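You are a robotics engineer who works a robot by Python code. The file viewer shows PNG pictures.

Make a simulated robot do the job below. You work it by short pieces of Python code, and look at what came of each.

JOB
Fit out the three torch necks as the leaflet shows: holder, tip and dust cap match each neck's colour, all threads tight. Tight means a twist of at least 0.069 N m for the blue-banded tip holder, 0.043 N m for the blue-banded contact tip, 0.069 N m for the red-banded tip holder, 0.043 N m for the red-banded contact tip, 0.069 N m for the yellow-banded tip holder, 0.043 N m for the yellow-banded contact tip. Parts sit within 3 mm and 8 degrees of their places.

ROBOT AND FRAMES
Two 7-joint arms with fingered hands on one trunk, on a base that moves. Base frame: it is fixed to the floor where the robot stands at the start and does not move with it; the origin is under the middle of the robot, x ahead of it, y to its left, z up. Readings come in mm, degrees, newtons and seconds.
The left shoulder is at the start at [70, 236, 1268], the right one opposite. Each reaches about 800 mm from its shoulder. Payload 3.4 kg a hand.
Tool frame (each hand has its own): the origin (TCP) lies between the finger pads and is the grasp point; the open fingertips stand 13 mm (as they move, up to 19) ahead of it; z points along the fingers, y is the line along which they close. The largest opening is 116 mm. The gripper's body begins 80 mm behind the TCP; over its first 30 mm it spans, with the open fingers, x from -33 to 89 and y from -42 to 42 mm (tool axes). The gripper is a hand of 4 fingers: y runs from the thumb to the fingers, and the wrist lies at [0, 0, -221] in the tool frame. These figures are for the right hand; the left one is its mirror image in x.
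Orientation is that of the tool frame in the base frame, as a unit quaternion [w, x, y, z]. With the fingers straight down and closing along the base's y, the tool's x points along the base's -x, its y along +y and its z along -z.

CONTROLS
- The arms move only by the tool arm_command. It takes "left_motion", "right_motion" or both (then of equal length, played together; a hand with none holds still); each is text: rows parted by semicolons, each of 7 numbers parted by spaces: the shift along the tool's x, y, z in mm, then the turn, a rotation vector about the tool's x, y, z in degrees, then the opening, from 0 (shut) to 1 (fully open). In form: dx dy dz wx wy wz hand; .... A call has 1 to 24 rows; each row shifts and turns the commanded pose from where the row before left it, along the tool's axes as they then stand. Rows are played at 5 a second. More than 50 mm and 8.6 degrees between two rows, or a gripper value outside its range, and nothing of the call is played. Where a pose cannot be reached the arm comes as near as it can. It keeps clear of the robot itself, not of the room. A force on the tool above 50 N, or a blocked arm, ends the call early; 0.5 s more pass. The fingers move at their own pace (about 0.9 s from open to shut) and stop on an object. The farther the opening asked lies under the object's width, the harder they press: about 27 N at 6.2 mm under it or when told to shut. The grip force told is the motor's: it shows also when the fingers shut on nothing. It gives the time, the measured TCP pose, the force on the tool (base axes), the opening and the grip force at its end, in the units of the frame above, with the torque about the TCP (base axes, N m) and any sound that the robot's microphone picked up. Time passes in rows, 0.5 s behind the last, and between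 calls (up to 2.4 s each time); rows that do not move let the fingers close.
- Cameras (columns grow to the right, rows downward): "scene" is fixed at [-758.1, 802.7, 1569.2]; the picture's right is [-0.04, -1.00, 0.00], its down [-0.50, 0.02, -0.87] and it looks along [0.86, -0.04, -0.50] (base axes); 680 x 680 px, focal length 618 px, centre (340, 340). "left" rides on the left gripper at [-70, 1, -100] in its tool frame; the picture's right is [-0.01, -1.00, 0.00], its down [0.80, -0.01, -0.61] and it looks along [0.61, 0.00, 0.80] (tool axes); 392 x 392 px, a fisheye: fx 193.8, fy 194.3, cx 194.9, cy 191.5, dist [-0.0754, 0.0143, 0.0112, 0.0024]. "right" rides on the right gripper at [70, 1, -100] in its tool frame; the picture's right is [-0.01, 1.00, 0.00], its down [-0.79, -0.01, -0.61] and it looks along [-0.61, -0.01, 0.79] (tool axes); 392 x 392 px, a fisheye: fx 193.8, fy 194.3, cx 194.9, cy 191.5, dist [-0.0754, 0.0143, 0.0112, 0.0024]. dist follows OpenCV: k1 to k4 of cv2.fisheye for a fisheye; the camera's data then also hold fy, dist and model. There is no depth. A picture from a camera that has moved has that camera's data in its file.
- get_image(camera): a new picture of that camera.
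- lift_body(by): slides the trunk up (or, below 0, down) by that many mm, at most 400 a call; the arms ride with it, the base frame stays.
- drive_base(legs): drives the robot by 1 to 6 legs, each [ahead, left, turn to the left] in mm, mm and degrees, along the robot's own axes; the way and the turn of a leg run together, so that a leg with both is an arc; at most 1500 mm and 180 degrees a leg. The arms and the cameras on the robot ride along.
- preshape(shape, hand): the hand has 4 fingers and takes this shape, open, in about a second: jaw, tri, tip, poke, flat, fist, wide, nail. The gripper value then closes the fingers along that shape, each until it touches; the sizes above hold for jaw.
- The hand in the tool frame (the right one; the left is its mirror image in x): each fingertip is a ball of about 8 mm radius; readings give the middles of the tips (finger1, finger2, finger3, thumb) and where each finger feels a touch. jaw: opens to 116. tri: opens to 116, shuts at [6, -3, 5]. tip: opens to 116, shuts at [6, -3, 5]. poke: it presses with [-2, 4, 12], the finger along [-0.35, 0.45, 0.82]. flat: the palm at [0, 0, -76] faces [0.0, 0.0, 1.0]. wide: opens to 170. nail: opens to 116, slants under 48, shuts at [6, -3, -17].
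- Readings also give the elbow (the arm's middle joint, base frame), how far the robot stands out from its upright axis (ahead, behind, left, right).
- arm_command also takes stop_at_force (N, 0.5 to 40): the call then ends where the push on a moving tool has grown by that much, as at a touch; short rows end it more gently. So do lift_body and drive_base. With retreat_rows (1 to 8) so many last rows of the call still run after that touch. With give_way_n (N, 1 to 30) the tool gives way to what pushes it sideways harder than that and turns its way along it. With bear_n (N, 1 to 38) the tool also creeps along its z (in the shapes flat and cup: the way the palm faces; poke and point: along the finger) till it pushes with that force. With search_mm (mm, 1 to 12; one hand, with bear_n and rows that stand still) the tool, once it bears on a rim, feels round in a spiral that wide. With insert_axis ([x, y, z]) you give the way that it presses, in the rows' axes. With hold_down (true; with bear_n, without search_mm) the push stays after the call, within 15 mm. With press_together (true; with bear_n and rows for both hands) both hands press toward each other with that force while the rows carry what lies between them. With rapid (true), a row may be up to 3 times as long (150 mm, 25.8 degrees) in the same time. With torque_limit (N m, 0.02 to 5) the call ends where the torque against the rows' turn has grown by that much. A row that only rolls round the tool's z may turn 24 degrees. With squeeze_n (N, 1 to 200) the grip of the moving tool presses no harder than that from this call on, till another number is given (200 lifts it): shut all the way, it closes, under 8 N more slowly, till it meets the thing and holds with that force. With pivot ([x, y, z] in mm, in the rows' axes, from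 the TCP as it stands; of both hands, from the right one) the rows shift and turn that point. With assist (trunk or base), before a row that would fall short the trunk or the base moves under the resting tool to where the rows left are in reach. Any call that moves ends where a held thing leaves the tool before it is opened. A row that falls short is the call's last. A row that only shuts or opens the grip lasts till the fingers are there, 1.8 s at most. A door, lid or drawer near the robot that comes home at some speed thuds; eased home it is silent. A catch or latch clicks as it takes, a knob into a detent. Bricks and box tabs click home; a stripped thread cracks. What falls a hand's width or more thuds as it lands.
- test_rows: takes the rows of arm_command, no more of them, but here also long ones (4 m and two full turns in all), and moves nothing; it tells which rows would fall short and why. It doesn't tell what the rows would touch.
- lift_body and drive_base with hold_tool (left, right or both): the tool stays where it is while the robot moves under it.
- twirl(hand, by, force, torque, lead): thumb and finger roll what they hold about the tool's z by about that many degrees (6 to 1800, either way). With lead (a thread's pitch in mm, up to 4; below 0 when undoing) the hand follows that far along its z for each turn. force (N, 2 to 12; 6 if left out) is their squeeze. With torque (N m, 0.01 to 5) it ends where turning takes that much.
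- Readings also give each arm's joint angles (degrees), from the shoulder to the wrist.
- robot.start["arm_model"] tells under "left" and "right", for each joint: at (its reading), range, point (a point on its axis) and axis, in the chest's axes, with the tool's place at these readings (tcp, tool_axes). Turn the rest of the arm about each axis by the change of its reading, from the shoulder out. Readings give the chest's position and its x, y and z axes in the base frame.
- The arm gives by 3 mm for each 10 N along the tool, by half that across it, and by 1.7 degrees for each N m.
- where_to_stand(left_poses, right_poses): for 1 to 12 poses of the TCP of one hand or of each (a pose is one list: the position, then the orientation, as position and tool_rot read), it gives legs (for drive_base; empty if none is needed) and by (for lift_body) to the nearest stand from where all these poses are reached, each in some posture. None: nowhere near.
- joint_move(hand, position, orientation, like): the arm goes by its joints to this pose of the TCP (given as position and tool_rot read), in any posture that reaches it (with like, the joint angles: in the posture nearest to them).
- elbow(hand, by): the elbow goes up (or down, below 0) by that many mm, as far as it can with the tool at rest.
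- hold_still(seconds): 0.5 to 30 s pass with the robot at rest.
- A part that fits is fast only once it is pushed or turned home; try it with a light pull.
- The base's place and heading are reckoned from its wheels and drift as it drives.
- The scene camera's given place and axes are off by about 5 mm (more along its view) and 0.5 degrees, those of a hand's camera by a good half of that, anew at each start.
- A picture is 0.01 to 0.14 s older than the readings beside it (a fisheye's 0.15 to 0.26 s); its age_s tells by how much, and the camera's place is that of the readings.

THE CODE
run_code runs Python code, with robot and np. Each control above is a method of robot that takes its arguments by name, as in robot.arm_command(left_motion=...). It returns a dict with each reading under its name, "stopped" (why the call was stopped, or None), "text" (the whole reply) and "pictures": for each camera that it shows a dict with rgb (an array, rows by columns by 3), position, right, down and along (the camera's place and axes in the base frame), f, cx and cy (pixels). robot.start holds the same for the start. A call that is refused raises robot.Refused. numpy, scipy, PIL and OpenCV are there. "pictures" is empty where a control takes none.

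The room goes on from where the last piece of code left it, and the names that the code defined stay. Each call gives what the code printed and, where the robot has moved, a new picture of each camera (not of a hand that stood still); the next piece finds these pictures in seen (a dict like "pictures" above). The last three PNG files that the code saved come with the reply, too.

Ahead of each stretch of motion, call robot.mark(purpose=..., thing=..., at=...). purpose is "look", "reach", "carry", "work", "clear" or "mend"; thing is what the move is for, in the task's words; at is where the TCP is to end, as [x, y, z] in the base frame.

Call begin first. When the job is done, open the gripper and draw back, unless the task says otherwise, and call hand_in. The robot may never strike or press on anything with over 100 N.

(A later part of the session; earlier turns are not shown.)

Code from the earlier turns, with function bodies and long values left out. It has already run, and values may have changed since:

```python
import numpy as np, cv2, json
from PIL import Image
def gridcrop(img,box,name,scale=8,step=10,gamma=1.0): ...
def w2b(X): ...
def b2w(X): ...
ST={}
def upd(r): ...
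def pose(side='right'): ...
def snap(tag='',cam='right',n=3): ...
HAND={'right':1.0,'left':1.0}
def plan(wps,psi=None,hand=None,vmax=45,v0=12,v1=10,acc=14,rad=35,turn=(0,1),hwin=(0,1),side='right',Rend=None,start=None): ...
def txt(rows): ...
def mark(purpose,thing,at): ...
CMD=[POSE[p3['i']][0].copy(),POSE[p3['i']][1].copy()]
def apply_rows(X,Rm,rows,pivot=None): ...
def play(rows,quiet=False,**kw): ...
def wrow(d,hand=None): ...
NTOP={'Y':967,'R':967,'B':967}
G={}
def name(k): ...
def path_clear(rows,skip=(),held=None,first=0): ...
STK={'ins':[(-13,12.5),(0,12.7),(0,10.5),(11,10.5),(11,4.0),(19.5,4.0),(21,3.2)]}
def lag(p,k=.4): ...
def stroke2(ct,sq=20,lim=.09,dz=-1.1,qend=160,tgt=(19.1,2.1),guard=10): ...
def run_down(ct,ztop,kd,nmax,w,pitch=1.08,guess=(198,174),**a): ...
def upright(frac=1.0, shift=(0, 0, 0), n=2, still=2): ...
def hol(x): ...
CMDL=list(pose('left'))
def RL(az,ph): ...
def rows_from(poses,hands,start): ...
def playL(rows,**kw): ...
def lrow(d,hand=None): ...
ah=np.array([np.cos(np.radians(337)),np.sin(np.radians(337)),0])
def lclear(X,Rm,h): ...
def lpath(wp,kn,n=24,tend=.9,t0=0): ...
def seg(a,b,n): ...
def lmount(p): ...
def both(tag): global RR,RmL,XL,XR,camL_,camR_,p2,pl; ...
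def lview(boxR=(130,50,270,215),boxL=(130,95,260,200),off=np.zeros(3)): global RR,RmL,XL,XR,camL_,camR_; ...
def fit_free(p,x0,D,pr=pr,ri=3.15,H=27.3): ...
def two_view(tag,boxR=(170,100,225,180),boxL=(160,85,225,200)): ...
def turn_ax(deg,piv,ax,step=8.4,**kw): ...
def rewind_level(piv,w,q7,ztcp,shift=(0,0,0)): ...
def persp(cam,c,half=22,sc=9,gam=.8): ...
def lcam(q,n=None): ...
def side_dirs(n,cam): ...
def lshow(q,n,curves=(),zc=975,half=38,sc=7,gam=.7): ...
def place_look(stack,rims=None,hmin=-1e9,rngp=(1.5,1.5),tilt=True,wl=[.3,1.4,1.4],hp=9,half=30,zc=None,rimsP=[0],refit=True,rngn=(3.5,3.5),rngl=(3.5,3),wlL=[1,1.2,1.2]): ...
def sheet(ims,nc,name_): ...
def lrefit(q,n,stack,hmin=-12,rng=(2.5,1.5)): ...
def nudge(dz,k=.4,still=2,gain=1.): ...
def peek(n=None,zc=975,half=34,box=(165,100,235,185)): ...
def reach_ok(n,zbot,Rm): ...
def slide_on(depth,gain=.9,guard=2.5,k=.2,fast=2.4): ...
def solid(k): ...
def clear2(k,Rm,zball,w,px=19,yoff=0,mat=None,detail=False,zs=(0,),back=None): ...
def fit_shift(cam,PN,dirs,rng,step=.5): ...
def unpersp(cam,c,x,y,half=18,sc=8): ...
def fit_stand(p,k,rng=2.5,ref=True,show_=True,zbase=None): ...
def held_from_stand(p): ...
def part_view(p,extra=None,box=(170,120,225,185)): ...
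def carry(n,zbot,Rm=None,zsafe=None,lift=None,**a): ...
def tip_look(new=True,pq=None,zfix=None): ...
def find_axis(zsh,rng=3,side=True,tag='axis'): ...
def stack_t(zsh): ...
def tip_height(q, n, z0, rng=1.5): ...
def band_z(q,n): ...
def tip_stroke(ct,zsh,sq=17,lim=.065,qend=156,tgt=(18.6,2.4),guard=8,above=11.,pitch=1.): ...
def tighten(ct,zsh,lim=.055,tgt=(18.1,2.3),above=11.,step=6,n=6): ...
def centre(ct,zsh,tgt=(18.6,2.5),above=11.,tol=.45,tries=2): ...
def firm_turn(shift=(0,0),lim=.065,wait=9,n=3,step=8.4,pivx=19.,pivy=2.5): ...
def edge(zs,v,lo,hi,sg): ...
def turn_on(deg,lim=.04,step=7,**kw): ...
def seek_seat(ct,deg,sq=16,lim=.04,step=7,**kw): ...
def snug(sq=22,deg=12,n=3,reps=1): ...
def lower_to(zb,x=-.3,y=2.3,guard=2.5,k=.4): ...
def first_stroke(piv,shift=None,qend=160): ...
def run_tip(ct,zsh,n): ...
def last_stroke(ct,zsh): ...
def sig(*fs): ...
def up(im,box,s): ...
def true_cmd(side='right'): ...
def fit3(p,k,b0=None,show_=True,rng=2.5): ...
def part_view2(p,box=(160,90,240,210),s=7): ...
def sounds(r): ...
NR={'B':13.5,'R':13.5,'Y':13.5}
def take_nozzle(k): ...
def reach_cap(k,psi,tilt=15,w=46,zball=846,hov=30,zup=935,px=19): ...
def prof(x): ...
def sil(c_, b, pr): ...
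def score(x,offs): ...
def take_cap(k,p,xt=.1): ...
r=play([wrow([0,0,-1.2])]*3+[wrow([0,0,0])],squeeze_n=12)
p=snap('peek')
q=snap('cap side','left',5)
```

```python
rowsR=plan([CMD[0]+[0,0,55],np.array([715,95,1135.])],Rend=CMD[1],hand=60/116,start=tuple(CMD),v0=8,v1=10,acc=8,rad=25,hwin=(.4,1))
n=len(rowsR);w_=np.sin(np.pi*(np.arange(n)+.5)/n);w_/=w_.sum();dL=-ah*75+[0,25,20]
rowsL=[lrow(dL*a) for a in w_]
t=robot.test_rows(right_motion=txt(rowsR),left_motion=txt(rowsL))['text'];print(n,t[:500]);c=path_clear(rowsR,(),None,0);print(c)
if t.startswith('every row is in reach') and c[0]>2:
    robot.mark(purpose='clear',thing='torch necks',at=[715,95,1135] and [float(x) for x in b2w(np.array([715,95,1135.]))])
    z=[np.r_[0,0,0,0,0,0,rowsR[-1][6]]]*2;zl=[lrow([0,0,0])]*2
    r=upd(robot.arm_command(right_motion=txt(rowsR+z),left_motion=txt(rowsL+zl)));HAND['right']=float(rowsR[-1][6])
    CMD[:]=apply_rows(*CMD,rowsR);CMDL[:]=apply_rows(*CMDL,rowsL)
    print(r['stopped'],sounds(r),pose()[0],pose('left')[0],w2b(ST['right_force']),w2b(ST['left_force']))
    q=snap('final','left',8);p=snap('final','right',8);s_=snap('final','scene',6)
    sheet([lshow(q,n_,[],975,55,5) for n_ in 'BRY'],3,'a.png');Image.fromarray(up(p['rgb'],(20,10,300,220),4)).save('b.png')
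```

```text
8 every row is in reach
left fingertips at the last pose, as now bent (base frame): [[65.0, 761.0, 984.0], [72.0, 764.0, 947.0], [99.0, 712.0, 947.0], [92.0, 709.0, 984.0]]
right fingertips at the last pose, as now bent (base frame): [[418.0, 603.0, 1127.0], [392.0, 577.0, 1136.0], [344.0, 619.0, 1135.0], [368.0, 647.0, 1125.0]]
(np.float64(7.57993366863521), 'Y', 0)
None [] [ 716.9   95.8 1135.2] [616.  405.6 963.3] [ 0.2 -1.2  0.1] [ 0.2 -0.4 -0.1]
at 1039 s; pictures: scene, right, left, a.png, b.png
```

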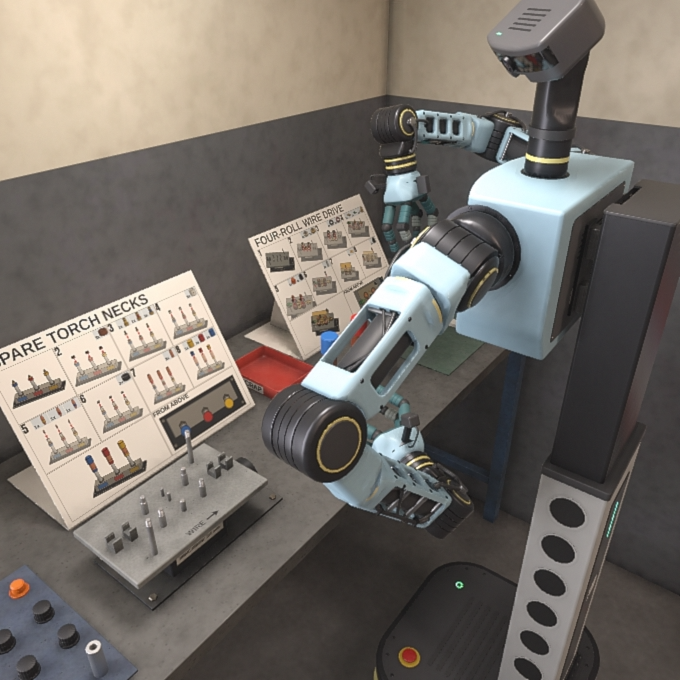

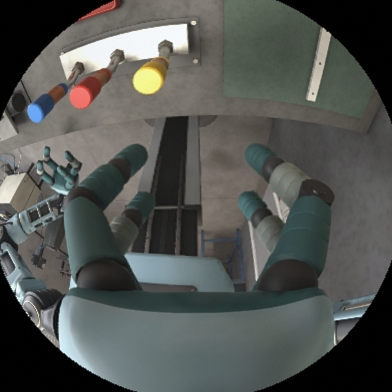

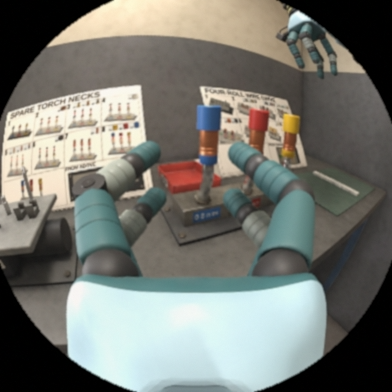

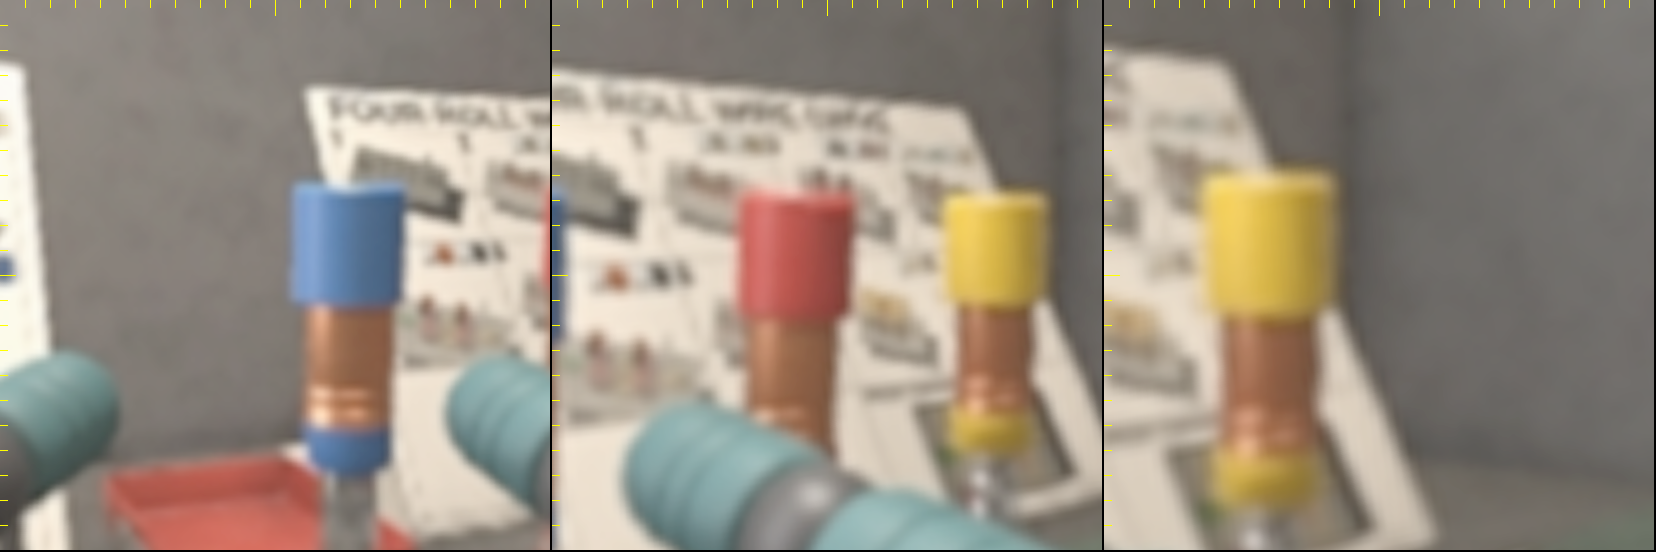

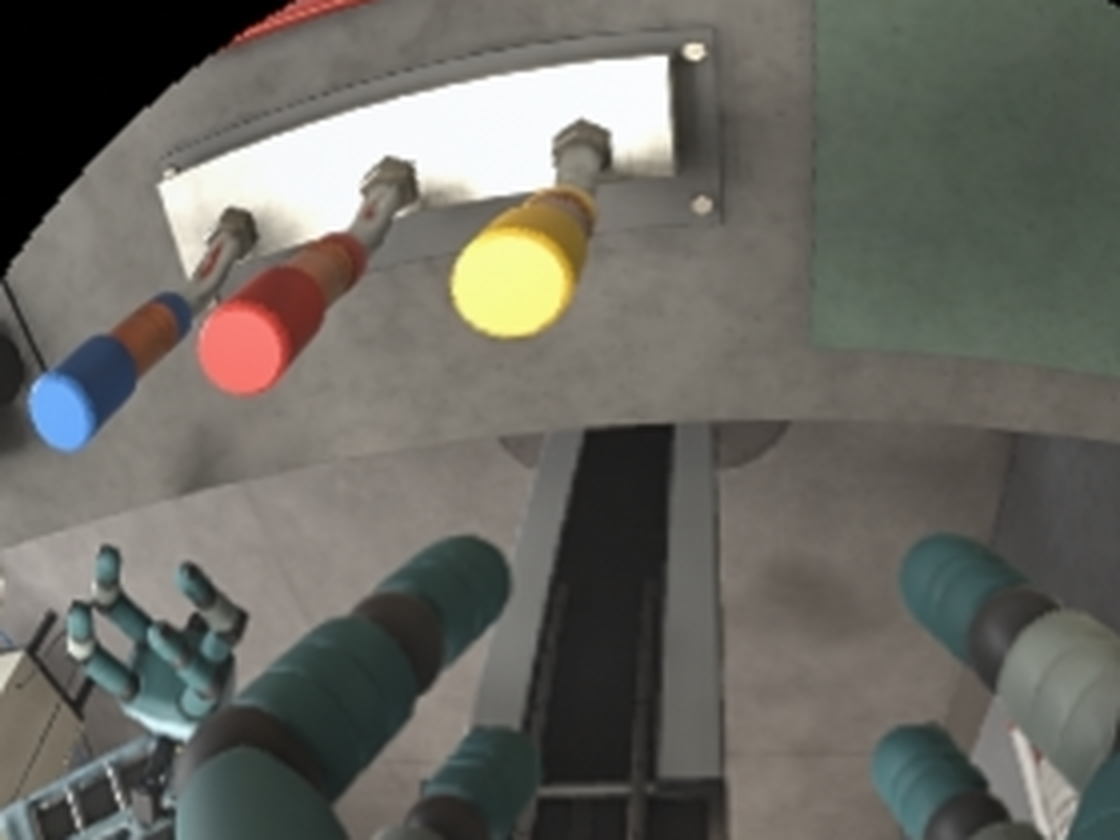

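Request:
hand_in()

```text
Handed in.
```

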